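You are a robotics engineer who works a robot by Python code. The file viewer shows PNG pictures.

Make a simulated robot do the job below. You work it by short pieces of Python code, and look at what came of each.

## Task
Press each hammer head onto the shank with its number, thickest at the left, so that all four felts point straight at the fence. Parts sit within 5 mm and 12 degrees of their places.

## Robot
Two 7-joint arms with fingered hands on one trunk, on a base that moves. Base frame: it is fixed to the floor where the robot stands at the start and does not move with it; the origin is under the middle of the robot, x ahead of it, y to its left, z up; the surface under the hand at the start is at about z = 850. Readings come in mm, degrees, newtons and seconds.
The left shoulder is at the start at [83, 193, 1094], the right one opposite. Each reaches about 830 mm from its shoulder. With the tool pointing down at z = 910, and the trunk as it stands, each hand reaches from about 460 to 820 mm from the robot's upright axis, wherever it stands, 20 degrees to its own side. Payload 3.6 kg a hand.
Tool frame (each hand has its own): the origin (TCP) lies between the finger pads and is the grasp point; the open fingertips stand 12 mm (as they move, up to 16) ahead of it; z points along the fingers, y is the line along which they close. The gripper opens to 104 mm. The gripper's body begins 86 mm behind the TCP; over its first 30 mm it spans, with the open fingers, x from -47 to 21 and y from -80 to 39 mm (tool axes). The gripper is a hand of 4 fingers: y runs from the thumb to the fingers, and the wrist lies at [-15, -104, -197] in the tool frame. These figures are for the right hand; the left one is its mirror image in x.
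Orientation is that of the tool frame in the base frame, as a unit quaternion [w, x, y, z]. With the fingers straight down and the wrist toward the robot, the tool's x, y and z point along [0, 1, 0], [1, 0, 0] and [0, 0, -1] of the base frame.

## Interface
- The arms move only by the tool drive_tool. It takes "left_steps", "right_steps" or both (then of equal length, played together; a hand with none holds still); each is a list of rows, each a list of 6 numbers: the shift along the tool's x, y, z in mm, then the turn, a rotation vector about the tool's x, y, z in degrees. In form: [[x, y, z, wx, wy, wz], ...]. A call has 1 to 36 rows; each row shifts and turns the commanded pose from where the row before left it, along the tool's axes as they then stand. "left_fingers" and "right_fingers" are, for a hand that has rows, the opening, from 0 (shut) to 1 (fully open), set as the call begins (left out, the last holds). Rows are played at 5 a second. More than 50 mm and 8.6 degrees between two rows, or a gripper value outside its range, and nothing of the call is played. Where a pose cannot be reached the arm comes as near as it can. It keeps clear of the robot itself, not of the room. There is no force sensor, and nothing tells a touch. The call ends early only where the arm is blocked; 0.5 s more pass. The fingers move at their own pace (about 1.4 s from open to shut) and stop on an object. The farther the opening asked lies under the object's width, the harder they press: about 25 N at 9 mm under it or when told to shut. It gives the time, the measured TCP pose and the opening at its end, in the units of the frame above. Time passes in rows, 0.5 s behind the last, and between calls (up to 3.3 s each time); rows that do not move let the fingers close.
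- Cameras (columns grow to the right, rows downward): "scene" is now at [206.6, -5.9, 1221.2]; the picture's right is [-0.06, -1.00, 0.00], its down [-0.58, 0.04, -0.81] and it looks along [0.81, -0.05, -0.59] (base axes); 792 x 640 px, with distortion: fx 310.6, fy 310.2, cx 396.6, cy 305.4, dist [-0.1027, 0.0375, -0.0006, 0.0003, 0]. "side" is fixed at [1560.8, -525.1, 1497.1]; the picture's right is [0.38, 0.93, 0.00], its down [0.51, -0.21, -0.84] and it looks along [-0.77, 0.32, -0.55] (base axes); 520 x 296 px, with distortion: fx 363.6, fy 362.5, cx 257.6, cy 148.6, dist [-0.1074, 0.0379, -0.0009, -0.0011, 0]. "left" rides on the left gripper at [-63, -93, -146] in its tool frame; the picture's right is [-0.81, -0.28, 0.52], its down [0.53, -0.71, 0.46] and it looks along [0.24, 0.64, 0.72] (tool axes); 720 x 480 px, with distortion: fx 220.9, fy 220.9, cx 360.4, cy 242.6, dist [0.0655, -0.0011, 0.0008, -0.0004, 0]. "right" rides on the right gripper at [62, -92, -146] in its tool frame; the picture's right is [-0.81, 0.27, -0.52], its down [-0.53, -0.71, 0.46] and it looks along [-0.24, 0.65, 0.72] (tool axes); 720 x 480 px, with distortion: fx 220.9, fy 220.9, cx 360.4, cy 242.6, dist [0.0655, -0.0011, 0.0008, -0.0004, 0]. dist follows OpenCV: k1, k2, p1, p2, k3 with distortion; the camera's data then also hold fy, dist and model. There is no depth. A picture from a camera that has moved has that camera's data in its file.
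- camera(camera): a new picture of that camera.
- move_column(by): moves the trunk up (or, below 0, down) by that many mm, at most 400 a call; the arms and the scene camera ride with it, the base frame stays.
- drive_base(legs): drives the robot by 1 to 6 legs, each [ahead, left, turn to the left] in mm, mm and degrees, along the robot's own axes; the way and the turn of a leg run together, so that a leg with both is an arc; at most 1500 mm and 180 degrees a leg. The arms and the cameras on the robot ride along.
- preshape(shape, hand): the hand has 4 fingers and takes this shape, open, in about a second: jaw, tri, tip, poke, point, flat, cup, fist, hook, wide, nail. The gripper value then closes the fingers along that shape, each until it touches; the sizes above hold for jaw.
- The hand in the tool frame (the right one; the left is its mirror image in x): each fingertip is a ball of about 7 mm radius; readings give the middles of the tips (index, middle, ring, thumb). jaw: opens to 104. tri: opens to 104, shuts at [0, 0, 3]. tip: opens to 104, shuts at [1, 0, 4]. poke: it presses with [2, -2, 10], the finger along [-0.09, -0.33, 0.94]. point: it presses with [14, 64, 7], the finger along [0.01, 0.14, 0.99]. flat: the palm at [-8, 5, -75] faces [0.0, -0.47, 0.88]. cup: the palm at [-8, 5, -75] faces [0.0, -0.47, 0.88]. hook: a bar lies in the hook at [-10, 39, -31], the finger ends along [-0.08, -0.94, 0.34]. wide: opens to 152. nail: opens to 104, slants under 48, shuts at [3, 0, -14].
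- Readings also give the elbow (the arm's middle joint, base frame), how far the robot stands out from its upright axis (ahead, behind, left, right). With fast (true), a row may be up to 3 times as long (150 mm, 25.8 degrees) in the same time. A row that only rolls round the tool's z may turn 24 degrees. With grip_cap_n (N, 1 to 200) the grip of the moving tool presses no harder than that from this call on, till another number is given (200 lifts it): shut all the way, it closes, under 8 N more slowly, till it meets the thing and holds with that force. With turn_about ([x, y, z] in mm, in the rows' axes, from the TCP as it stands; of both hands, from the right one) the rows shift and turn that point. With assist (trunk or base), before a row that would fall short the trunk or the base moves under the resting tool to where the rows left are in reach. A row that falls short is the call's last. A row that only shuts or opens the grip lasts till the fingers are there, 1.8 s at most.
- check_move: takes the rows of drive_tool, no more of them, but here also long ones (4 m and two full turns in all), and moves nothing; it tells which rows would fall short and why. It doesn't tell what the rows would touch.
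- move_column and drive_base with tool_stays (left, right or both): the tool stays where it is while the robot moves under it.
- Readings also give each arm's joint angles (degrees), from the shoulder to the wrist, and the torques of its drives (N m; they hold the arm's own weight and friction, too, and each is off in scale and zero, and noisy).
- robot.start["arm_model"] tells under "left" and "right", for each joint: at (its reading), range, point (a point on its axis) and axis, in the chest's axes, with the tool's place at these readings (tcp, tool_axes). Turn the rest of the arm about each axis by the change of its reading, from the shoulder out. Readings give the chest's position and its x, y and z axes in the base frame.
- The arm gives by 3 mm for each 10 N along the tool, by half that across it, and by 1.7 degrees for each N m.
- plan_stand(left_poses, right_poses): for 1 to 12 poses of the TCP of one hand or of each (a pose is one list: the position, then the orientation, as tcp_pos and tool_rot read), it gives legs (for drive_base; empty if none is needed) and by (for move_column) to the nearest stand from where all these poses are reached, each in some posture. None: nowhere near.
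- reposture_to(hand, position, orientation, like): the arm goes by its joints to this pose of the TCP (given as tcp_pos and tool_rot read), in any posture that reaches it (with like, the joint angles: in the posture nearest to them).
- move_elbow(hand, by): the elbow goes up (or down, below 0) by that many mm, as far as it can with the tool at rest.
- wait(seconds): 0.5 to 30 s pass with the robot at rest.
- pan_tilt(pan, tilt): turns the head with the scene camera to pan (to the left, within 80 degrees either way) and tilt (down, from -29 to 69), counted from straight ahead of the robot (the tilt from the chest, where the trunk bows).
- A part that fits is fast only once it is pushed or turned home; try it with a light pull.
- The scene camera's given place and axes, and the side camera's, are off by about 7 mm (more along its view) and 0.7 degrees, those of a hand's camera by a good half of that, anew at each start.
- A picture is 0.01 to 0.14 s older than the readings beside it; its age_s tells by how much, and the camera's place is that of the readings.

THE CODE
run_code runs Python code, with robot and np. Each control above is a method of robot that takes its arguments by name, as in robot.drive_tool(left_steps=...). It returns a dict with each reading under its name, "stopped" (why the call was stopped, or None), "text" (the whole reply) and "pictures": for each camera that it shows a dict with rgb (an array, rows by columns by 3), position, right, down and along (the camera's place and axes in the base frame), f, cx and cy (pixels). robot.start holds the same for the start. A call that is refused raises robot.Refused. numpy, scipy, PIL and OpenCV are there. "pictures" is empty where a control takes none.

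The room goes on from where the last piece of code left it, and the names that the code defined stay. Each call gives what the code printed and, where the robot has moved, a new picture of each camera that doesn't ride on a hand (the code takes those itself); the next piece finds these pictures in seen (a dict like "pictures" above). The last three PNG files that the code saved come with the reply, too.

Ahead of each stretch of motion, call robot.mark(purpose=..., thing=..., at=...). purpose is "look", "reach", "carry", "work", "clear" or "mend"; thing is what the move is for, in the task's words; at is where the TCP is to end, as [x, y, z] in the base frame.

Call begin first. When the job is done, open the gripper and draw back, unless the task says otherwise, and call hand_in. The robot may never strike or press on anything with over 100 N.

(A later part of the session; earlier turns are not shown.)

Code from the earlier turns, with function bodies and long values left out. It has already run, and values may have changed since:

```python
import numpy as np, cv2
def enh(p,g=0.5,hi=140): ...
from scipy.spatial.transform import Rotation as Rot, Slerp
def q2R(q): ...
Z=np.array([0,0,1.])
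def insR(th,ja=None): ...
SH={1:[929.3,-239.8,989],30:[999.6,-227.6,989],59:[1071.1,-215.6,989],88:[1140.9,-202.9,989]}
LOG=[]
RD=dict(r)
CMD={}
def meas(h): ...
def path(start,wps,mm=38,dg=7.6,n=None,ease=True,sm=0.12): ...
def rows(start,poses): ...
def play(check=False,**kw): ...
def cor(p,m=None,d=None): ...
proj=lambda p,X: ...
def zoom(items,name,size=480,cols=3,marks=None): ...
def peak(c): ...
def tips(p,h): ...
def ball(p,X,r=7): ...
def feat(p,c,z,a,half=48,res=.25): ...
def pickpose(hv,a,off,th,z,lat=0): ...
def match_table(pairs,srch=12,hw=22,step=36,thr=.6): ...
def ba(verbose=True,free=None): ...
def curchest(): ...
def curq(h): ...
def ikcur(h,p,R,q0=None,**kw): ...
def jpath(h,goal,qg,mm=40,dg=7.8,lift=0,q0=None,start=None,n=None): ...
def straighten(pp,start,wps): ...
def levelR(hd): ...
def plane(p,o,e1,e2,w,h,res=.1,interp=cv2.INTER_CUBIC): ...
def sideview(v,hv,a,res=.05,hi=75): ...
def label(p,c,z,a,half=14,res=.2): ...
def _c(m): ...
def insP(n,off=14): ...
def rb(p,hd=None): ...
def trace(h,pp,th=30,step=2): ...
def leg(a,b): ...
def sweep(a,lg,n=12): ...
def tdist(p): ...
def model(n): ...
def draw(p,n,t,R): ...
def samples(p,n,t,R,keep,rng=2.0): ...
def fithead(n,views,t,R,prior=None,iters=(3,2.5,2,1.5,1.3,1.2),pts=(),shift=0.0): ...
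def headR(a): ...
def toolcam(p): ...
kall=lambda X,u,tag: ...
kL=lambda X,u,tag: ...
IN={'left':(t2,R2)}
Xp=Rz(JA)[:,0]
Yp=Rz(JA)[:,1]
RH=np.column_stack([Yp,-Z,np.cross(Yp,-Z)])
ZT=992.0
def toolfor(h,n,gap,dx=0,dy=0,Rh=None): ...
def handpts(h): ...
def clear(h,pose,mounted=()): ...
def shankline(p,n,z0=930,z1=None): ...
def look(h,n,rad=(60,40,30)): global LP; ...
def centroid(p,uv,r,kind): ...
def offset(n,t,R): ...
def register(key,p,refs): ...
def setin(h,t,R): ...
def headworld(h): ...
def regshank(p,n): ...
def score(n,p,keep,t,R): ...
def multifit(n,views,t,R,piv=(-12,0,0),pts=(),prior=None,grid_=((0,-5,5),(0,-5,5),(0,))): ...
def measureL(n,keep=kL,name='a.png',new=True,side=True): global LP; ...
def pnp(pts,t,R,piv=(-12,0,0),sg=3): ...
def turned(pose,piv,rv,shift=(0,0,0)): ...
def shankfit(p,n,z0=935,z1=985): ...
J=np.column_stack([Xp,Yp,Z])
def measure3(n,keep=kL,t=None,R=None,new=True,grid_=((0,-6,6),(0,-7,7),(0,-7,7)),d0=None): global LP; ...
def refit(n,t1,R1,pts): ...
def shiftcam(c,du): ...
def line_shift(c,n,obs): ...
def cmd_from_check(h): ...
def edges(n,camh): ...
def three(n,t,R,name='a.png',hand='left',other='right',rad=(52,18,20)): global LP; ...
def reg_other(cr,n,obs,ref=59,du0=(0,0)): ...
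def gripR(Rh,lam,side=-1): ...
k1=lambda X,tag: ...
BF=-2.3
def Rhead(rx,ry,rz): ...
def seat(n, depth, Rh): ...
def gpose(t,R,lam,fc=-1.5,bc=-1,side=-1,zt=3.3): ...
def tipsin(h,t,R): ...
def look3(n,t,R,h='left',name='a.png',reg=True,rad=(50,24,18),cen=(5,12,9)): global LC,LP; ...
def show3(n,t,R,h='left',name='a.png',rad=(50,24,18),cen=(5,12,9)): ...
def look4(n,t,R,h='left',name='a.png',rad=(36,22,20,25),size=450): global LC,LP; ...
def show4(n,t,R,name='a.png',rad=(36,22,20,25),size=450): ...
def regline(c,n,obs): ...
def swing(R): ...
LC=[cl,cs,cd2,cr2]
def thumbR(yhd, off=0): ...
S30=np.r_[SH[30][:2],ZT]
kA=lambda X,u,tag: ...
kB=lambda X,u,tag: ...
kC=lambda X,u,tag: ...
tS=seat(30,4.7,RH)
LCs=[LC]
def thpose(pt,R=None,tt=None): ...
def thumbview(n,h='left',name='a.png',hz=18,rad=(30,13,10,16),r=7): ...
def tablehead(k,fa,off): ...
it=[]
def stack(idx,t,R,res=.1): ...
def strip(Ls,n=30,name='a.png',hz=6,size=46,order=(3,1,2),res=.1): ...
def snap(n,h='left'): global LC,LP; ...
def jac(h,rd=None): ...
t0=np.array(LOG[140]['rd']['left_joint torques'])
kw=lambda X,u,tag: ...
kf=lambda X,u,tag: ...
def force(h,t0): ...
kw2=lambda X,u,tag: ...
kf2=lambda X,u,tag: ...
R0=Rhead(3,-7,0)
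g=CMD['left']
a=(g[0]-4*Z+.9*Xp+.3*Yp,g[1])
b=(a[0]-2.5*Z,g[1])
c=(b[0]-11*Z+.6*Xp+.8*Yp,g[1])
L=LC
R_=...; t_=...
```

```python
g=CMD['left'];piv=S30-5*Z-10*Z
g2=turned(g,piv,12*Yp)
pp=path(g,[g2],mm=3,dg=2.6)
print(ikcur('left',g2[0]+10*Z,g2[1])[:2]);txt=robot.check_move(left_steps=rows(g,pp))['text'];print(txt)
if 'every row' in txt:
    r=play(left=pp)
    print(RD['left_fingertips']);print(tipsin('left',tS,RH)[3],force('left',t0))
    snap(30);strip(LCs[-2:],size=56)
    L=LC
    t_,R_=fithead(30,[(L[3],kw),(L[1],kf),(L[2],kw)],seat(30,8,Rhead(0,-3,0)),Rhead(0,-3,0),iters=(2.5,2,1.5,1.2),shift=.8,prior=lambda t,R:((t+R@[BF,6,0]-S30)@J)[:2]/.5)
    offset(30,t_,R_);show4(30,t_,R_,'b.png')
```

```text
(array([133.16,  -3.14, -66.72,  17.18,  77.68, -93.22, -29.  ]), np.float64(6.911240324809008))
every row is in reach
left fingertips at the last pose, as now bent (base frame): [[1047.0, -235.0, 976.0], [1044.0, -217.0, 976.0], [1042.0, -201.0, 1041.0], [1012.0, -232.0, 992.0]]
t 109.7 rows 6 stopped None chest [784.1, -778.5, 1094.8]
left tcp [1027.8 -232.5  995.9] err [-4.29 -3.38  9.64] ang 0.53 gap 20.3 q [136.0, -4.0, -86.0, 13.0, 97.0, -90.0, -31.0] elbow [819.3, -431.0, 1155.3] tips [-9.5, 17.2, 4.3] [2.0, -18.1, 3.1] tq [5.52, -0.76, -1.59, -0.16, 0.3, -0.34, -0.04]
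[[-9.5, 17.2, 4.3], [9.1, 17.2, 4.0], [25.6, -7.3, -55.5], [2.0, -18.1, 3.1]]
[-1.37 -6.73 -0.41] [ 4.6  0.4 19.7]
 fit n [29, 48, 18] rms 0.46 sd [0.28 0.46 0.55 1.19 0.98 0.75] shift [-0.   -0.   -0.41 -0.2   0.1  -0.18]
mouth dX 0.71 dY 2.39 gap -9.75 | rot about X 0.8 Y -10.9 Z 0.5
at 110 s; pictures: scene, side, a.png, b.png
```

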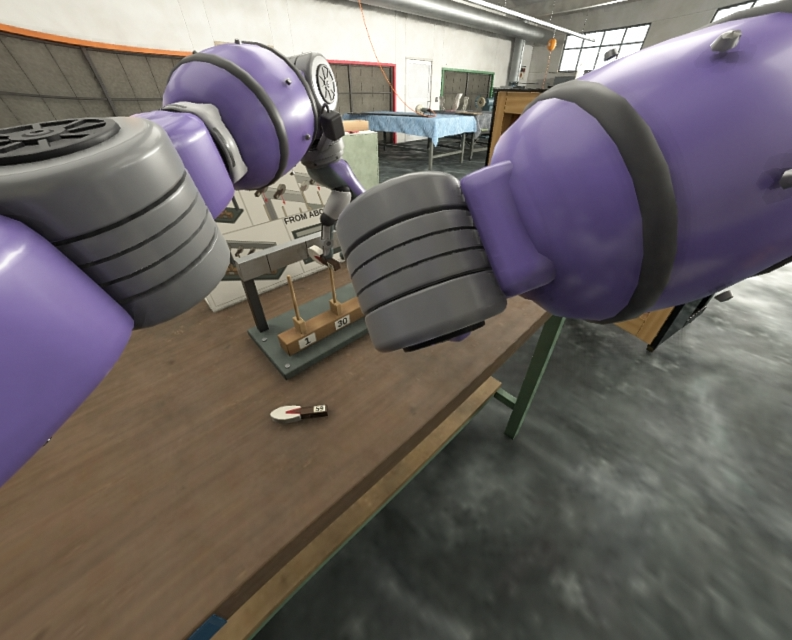

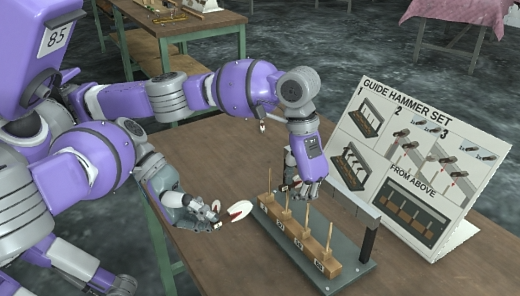

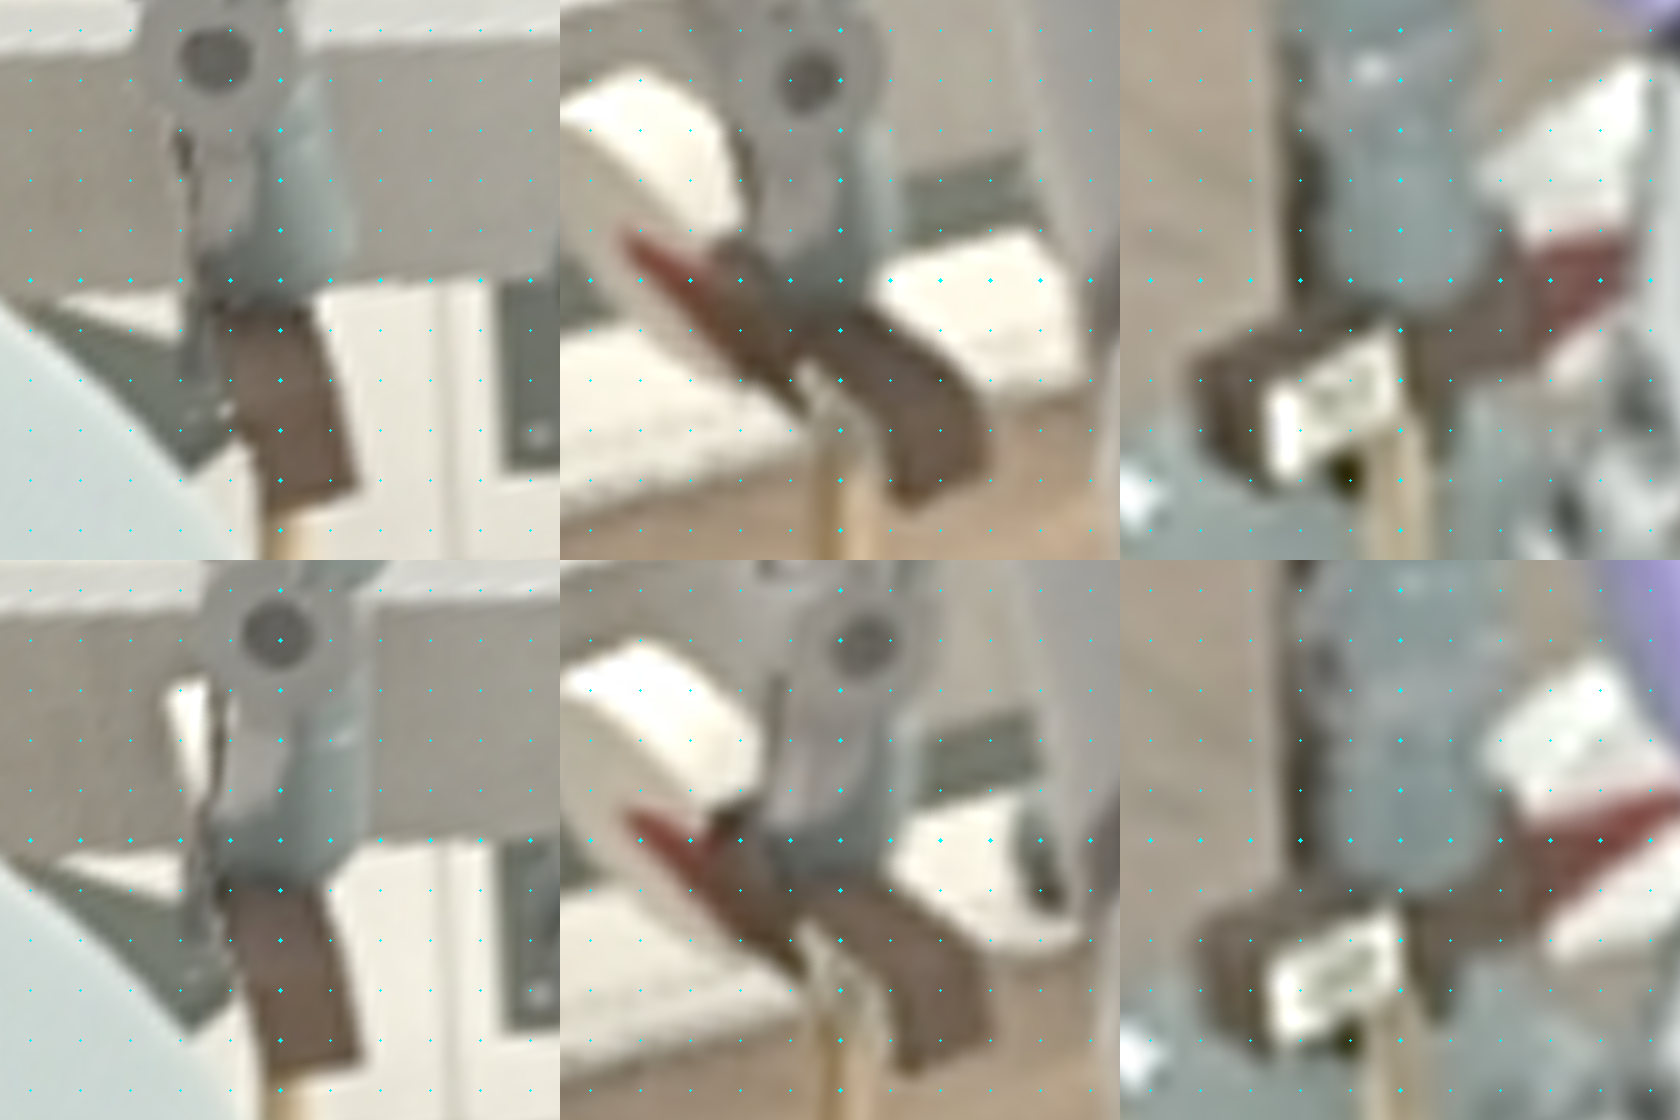

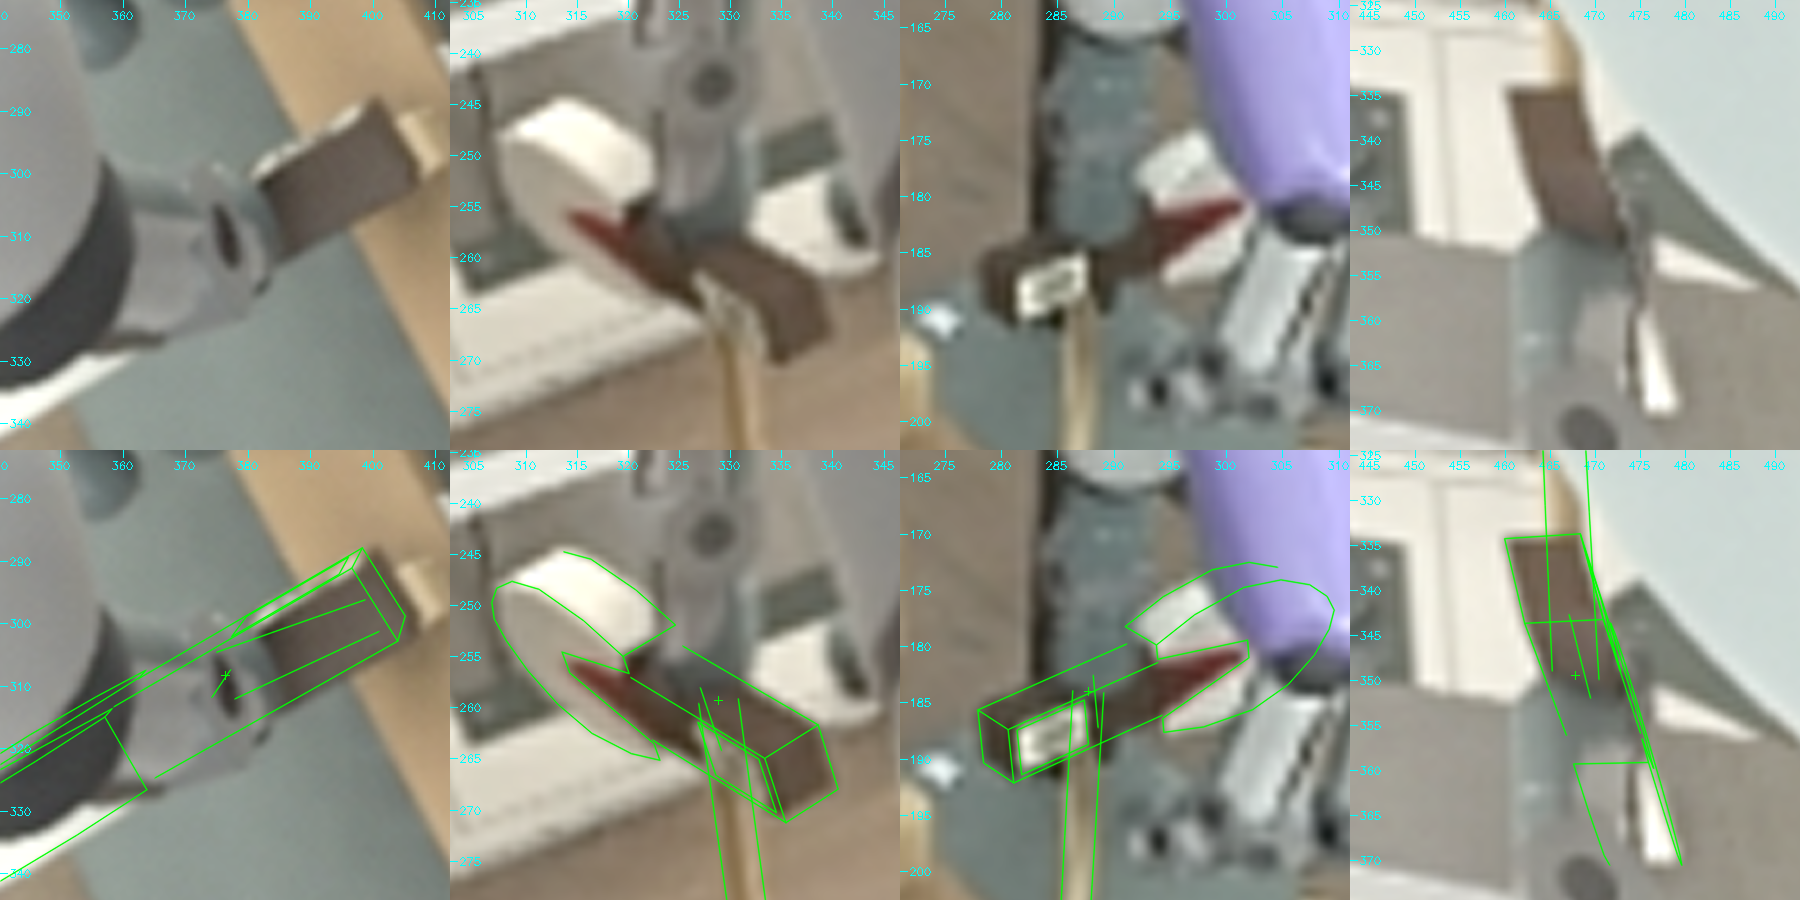

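```python
g=CMD['left'];a=(g[0]+4.5*Z-1.0*Yp,g[1])
r=play(left=path(g,[a],n=3,ease=False))
print(RD['left_fingertips']);print(tipsin('left',tS,RH)[3],force('left',t0))
snap(30);strip(LCs[-2:],size=56)
L=LC
def fit30(t,R,views=None,n=30):
    L=LC;S_=np.r_[SH[n][:2],ZT]
    t,R=fithead(n,views or [(L[3],kw),(L[1],kf),(L[2],kw)],t,R,iters=(2.5,2,1.5,1.2),shift=.8,prior=lambda t,R:((t+R@[BF,6,0]-S_)@J)[:2]/.5)
    offset(n,t,R);return t,R
t_,R_=fit30(t_,R_)
```

```text
t 110.6 rows 3 stopped None chest [783.9, -778.2, 1094.4]
left tcp [1028.1 -231.3  996.9] err [-4.17 -1.2   6.14] ang 0.53 gap 21.4 q [136.0, -4.0, -86.0, 14.0, 97.0, -91.0, -31.0] elbow [817.4, -431.1, 1155.2] tips [-9.5, 17.2, 4.3] [-0.6, -18.1, 3.3] tq [10.08, -1.94, -0.05, 0.23, 1.04, 0.05, 0.06]
[[-9.5, 17.2, 4.3], [9.1, 17.2, 4.0], [25.6, -7.3, -55.5], [-0.6, -18.1, 3.3]]
[-2.84 -7.52 -0.85] [ 2.2  1.8 11.9]
 fit n [29, 47, 20] rms 0.45 sd [0.25 0.45 0.5  1.04 0.99 0.64] shift [-0.   -0.   -0.26 -0.32  0.14 -0.01]
mouth dX 0.36 dY 2.41 gap -10.05 | rot about X 0.3 Y -9.3 Z 0.4
at 111 s; pictures: scene, side, a.png
```

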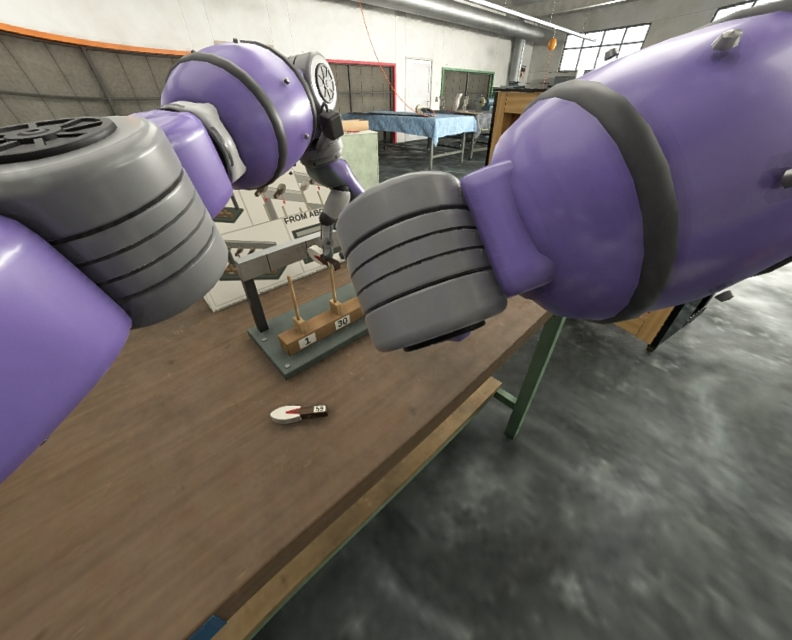

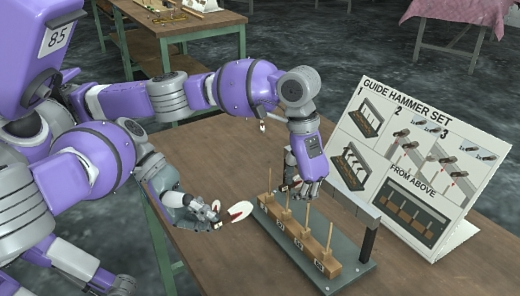

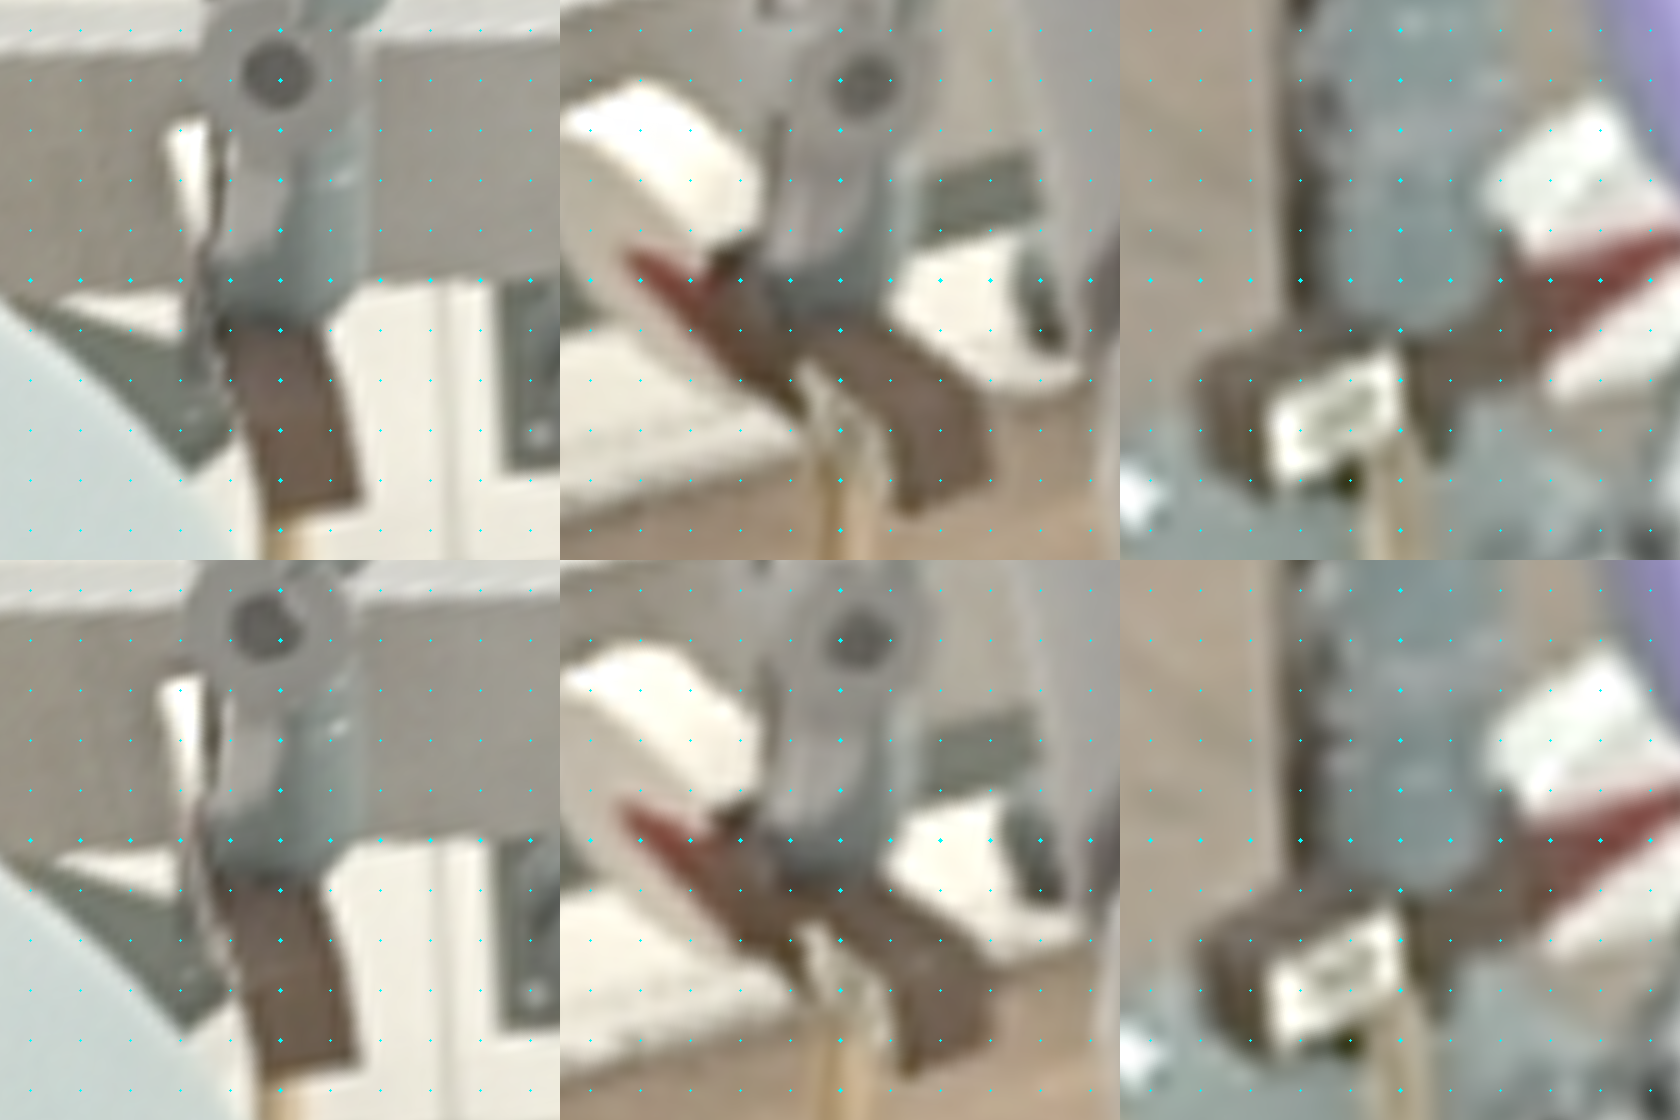

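```python
g=CMD['left'];con=g[0]+g[1]@[0,-18,3]-7*Z
a=turned(g,con,-3*Yp,shift=2.3*Xp)
pp=path(g,[a],n=3,ease=False)
print(robot.check_move(left_steps=rows(g,pp))['text'][:200])
r=play(left=pp)
print(RD['left_fingertips']);print(tipsin('left',tS,RH)[3],force('left',t0))
snap(30);strip(LCs[-2:],size=56)
t_,R_=fit30(t_,R_)
```

```text
every row is in reach
left fingertips at the last pose, as now bent (base frame): [[1049.0, -236.0, 983.0], [1046.0, -219.0, 983.0], [1040.0, -203.0, 1048.0], [1015.0, -234.0, 996.0]]
t 111.7 rows 3 stopped None chest [783.9, -778.3, 1094.3]
left tcp [1031.3 -229.7  998.1] err [-3.07  0.01  6.42] ang 0.31 gap 21.9 q [136.0, 2.0, -87.0, 26.0, 100.0, -87.0, -25.0] elbow [788.8, -410.9, 1154.4] tips [-9.5, 17.2, 4.3] [-0.4, -20.2, 3.2] tq [10.79, -3.13, 0.52, 0.22, 1.14, 0.29, 0.18]
[[-9.5, 17.2, 4.3], [9.1, 17.2, 4.0], [25.6, -7.3, -55.5], [-0.4, -20.2, 3.2]]
[-1.62 -8.7  -2.19] [-0.   2.6 10.7]
 fit n [29, 47, 19] rms 0.46 sd [0.24 0.45 0.47 0.92 1.   0.6 ] shift [-0.   -0.   -0.26 -0.28  0.1  -0.02]
mouth dX 0.17 dY 2.39 gap -10.07 | rot about X 0.1 Y -7.2 Z 0.8
at 112 s; pictures: scene, side, a.png
```

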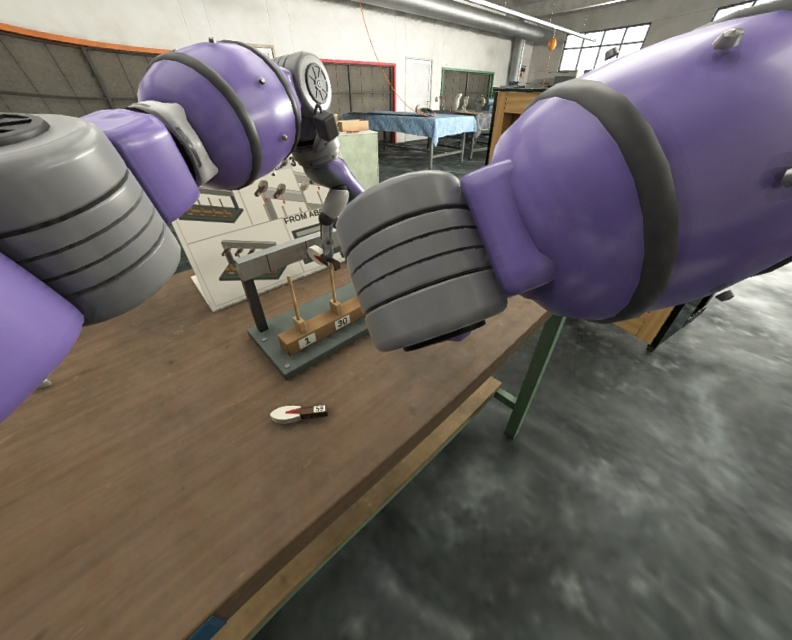

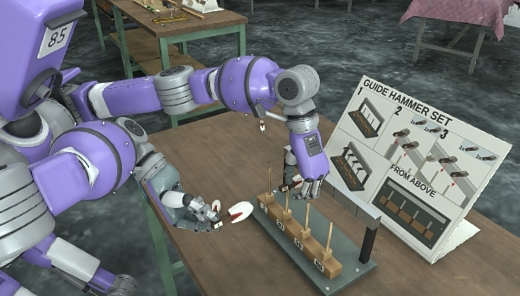

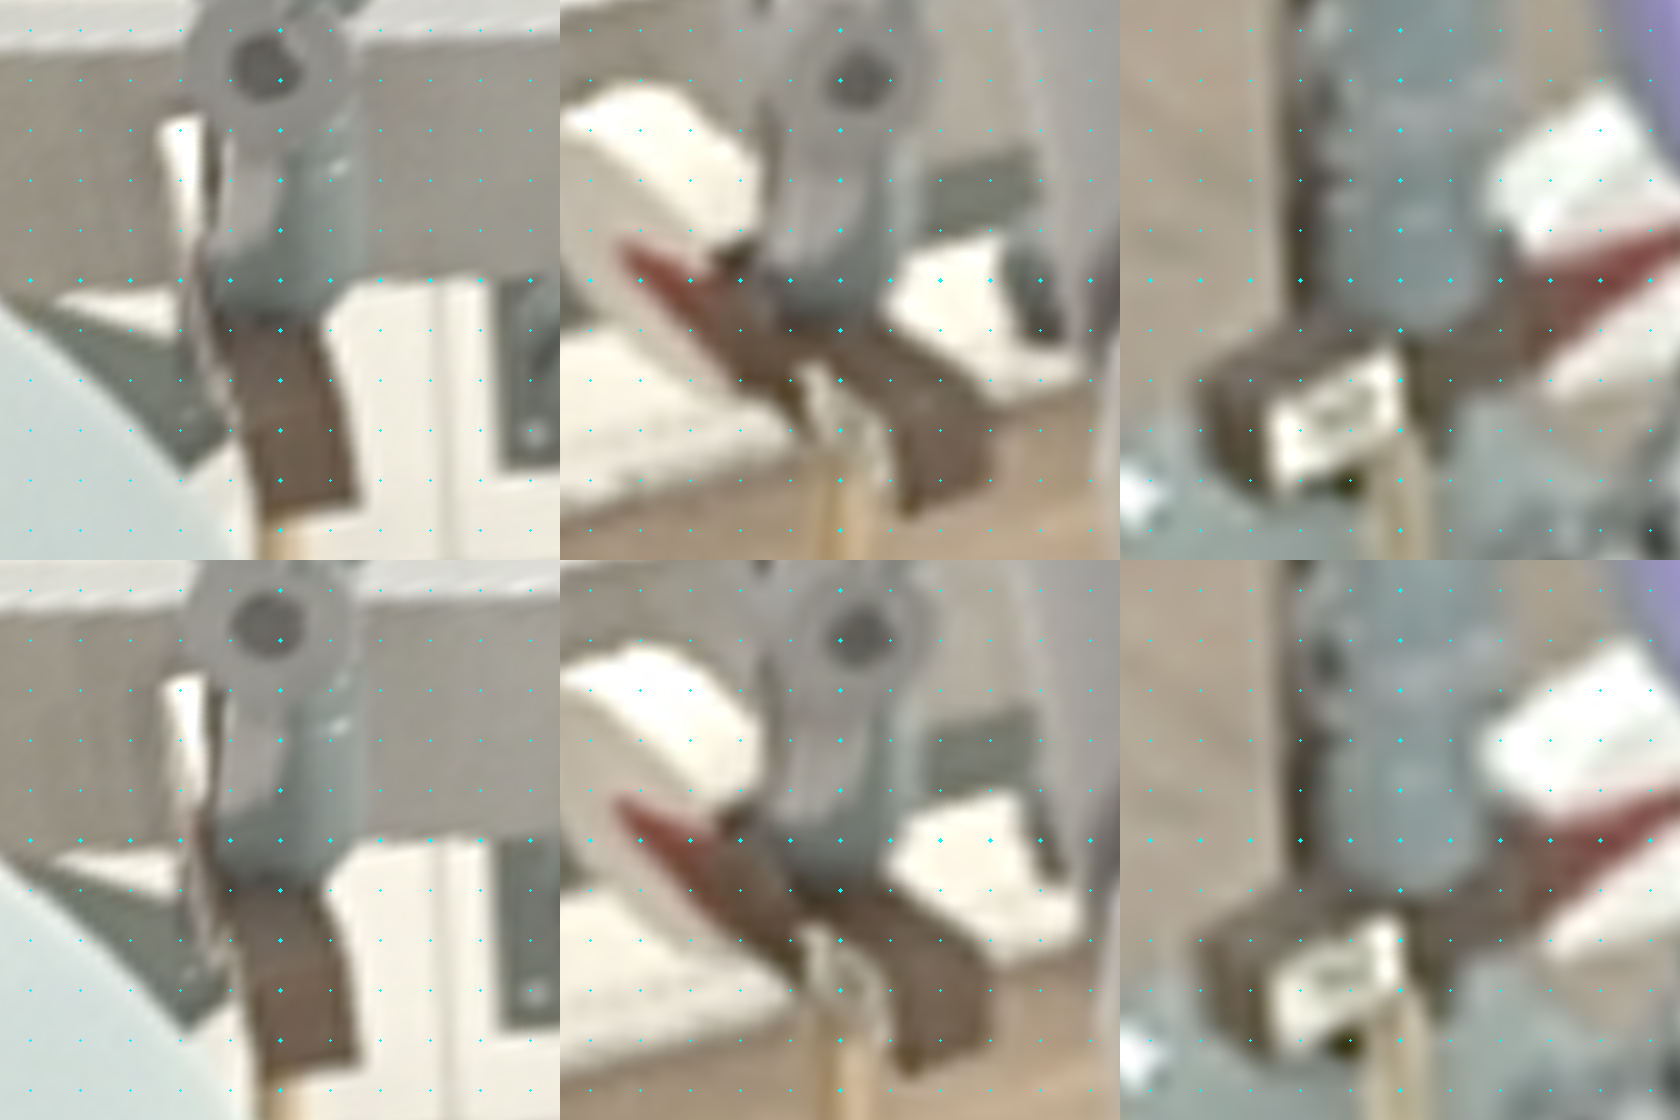

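```python
g=CMD['left'];a=(g[0]+6*Z-1.0*Yp-.5*Xp,g[1]);b=turned((a[0]+14*Z,g[1]),a[0]+14*Z,-5*Yp)
robot.mark(purpose='clear',thing='hammer head 30',at=[float(x) for x in b[0]])
r=play(left=path(g,[a],n=3,ease=False)+path(a,[b],n=2,ease=False))
print(RD['left_fingertips']);print(tipsin('left',tS,RH)[3],force('left',t0))
snap(30);strip(LCs[-2:],size=56)
t_,R_=fit30(t_,R_);show4(30,t_,R_,'b.png')
```

```text
t 113.2 rows 5 stopped None chest [783.5, -778.8, 1095.2]
left tcp [1032.1 -231.8 1013.9] err [-1.96 -1.01  2.22] ang 0.49 gap 22.4 q [136.0, 10.0, -85.0, 39.0, 100.0, -83.0, -19.0] elbow [756.7, -392.0, 1155.6] tips [-9.5, 17.2, 4.3] [0.1, -18.1, 1.9] tq [17.07, -0.78, 2.38, -0.66, 0.45, 0.56, -0.19]
[[-9.5, 17.2, 4.3], [9.1, 17.2, 4.0], [25.6, -7.3, -55.5], [0.1, -18.1, 1.9]]
[ -3.3  -23.3   -4.67] [ 1.1 -0.5 -0.1]
 fit n [28, 51, 18] rms 0.45 sd [0.23 0.45 0.46 0.89 1.08 0.55] shift [-0.    0.   -0.19 -0.01  0.08  0.14]
mouth dX 0.03 dY 2.39 gap -9.53 | rot about X 0.0 Y -3.1 Z 0.4
at 113 s; pictures: scene, side, a.png, b.png
```

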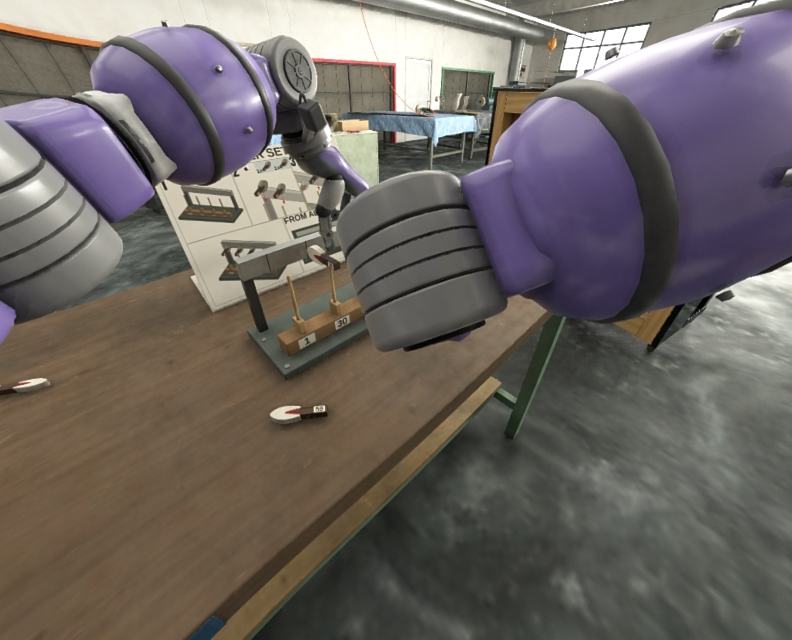

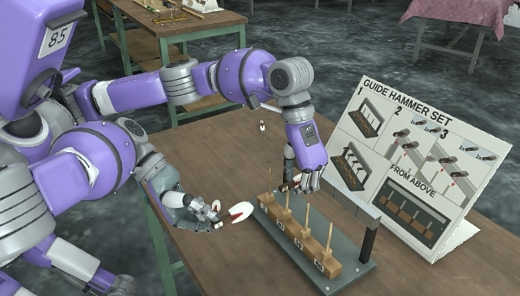

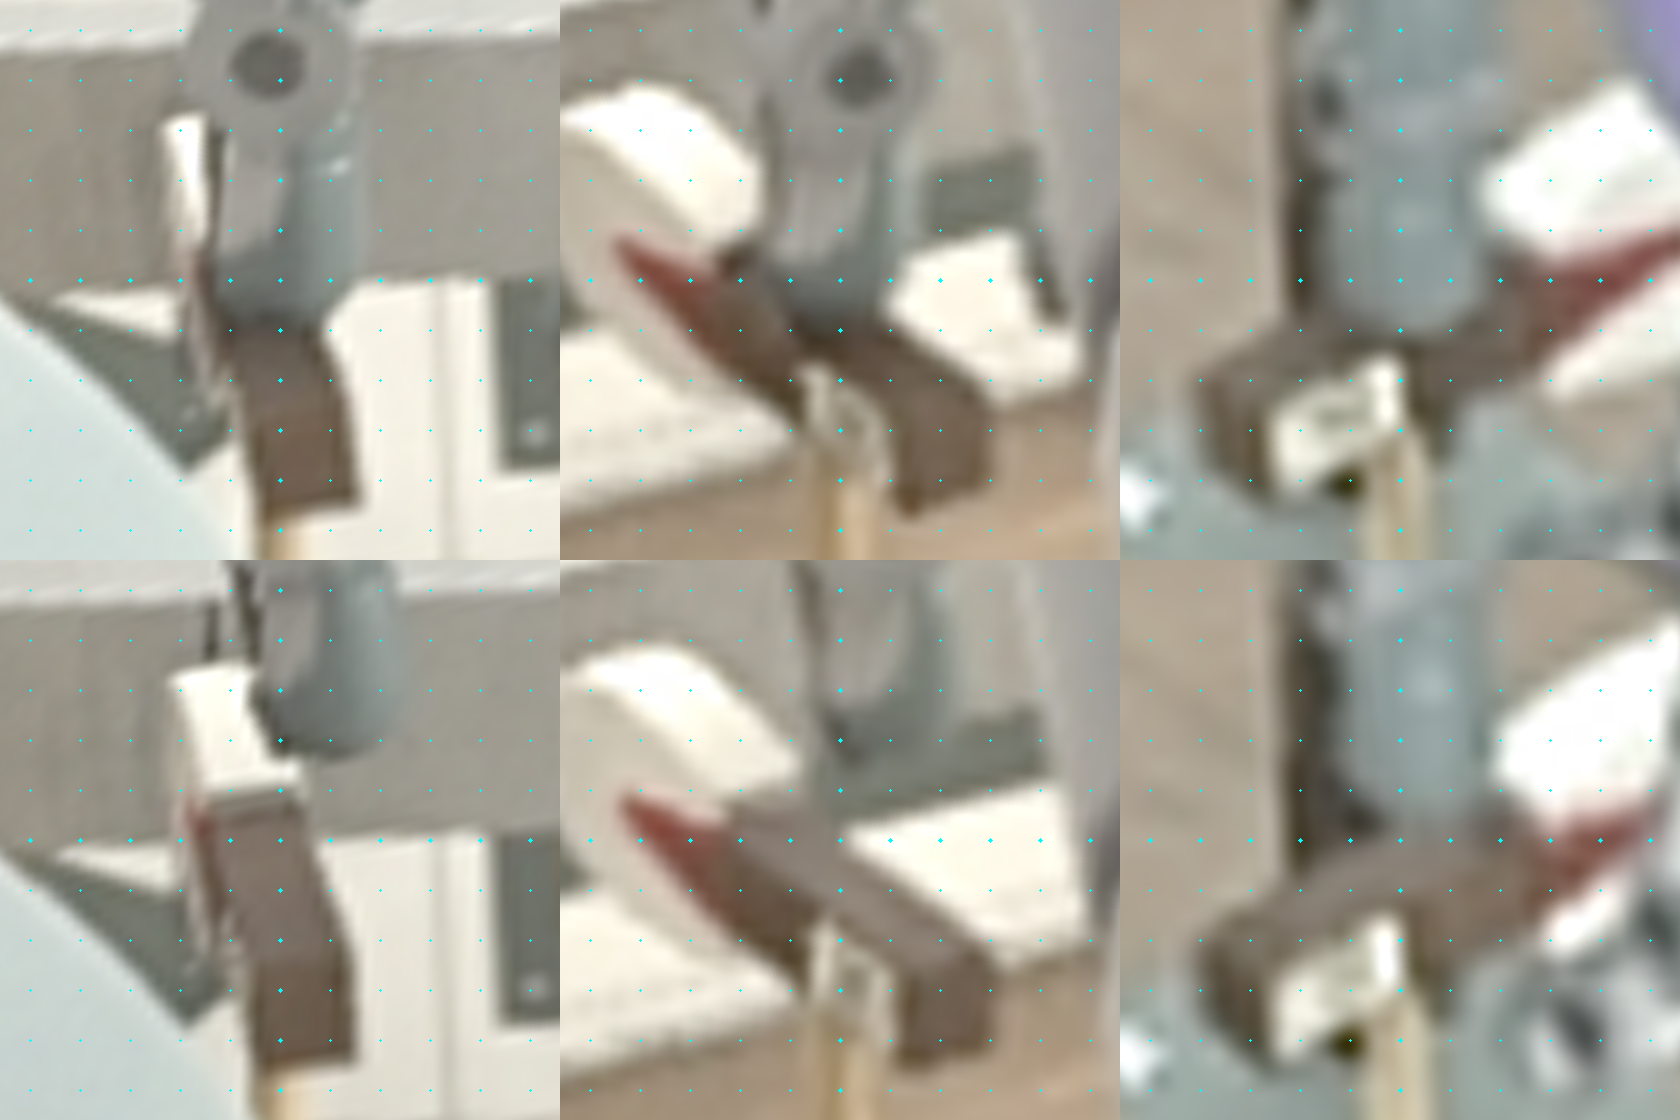

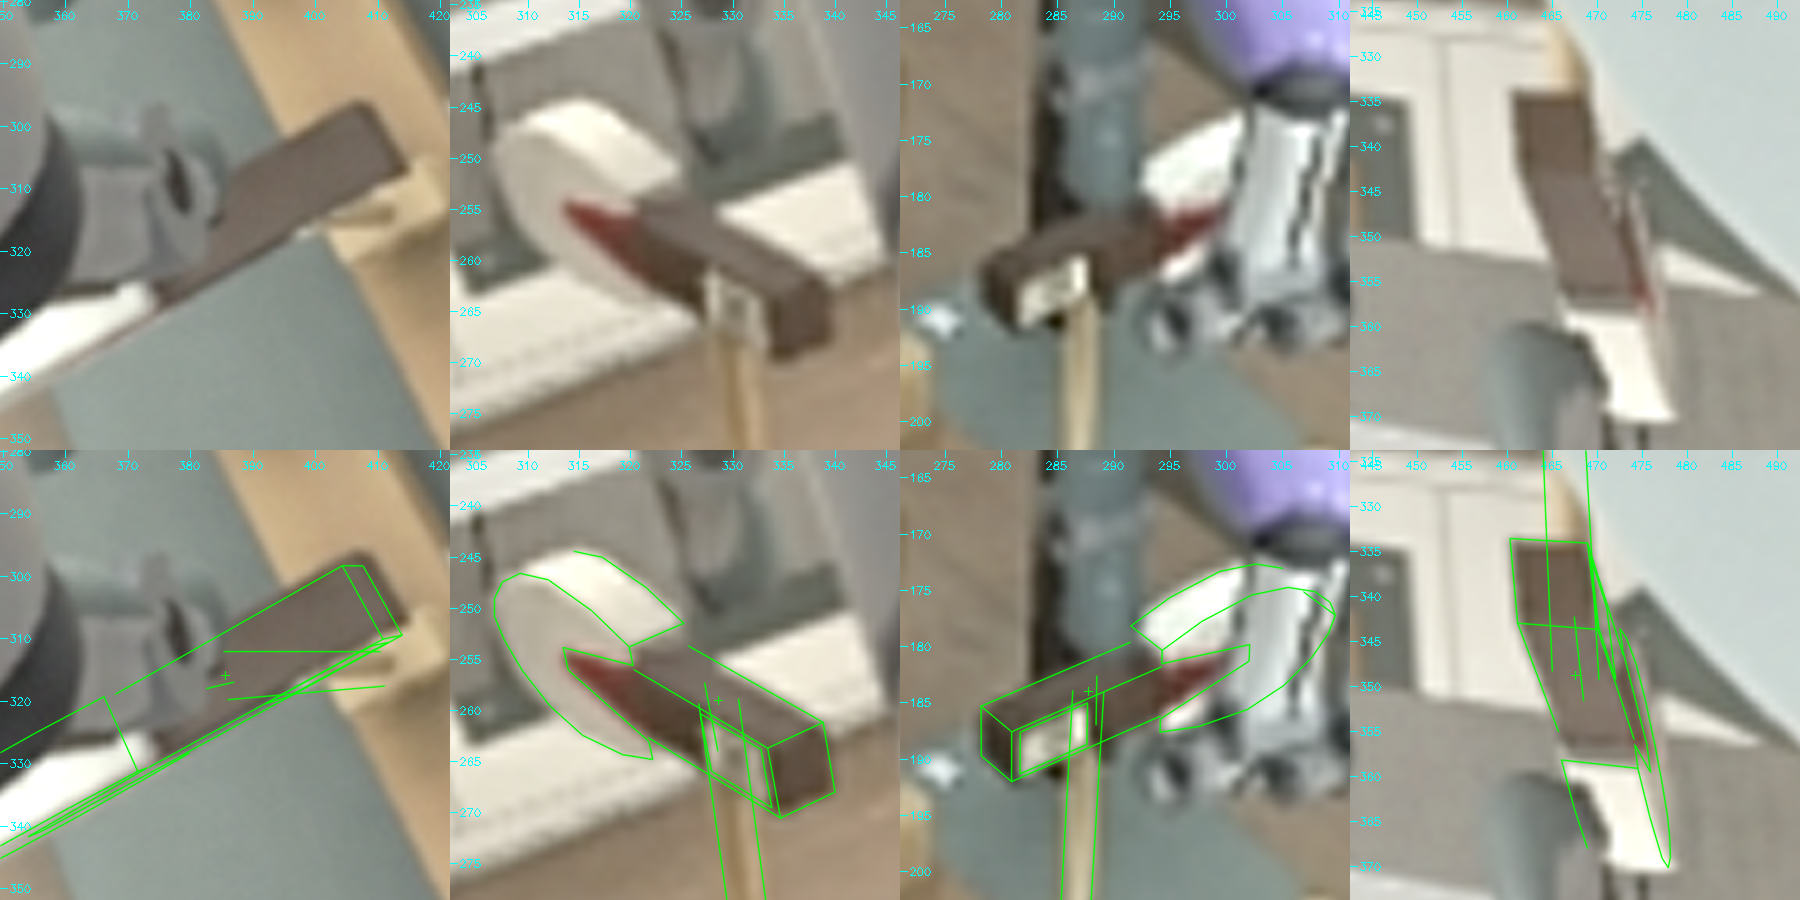

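```python
FIN={30:(t_,R_)}
print(IN.keys(),IN.get('right'))
CMD['right']=meas('right') if np.linalg.norm(CMD['right'][0]-meas('right')[0])>4 else CMD['right']
tB,RB=headworld('right');print(tB,np.degrees(Rot.from_matrix(RB@RH.T).as_rotvec())@J)
it=[];VB=[]
for i in [len(LOG)-4,len(LOG)-2,len(LOG)-1,87,140,128,120,81,82,84]:
    p=LOG[i];c=cor(p);rd=p['rd'];Rt=q2R(rd['right_tool_rot']);t=np.array(rd['right_tcp_pos'])+Rt@IN['right'][0];R=Rt@IN['right'][1]
    X=t+R@[15,0,0];dep=(X-c['position'])@c['along'];u=proj(c,X)[0]
    print(i,p['name'],rd['time'],round(dep),u.round())
    if dep>20 and -30<u[0]<c['rgb'].shape[1]+30 and -30<u[1]<c['rgb'].shape[0]+30:
        it.append((enh(c,.7,220),u,min(110,max(26,c['f']/dep*60*np.linalg.norm(X-c['position'])/dep)),draw(c,1,t,R)))
zoom(it,'a.png',500,4)
```

```text
dict_keys(['left']) None
Traceback (most recent call last):
  File "code118", line 4, in <module>
    tB,RB=headworld('right');print(tB,np.degrees(Rot.from_matrix(RB@RH.T).as_rotvec())@J)
          ~~~~~~~~~^^^^^^^^^
  File "code46", line 5, in headworld
    p,R=CMD[h];return p+R@IN[h][0],R@IN[h][1]
                          ~~^^^
KeyError: 'right'
at 113 s; pictures: none, as the robot has not moved
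```

```python
Rn=insR(30).T@RH
tn=np.array([0,0,3.5])+Rn@np.array([14,0,-1.5]);IN['right']=(tn,Rn);print(tn,Rn.round(2))
def inviews(idx,h,n,name='a.png',size=500,cols=4,t_in=None,ov=True):
    ti,Ri=t_in or IN[h];it=[];out=[]
    for i in idx:
        p=LOG[i];c=cor(p);rd=p['rd'];Rt=q2R(rd[h+'_tool_rot']);pt=np.array(rd[h+'_tcp_pos'])
        if p['name']==h: q=toolcam(p)
        else:
            q=dict(c);q['position']=Rt.T@(c['position']-pt)
            for k in('right','down','along'):q[k]=Rt.T@c[k]
        X=ti+Ri@[15,0,0];dep=(X-q['position'])@q['along'];u=proj(q,X)[0]
        print(i,p['name'],rd['time'],round(dep),u.round());out.append(q)
        if dep>20 and -30<u[0]<c['rgb'].shape[1]+30 and -30<u[1]<c['rgb'].shape[0]+30:
            it.append((enh(q,.7,220),u,min(110,max(26,c['f']/dep*55*np.linalg.norm(X-q['position'])/dep)))+((draw(q,n,ti,Ri),) if ov else ()))
    zoom(it,name,size,cols);return out
N=len(LOG)
VB=inviews([N-4,N-2,N-1,87,140,128,120,81],'right',1)
```

```text
[-11.37   0.    11.8 ] [[-0.87  0.   -0.5 ]
 [ 0.    1.    0.  ]
 [ 0.5   0.   -0.87]]
184 left 113.2 132 [573.  81.]
186 side 113.2 649 [231. 215.]
187 right 113.2 198 [370. 304.]
87 left 71.1 111 [528.  36.]
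140 left 99.4 137 [566.  72.]
128 left 93.8 142 [535.  43.]
120 left 88.6 121 [527.  11.]
81 side 64.9 648 [229. 216.]
at 113 s; pictures: a.png
```

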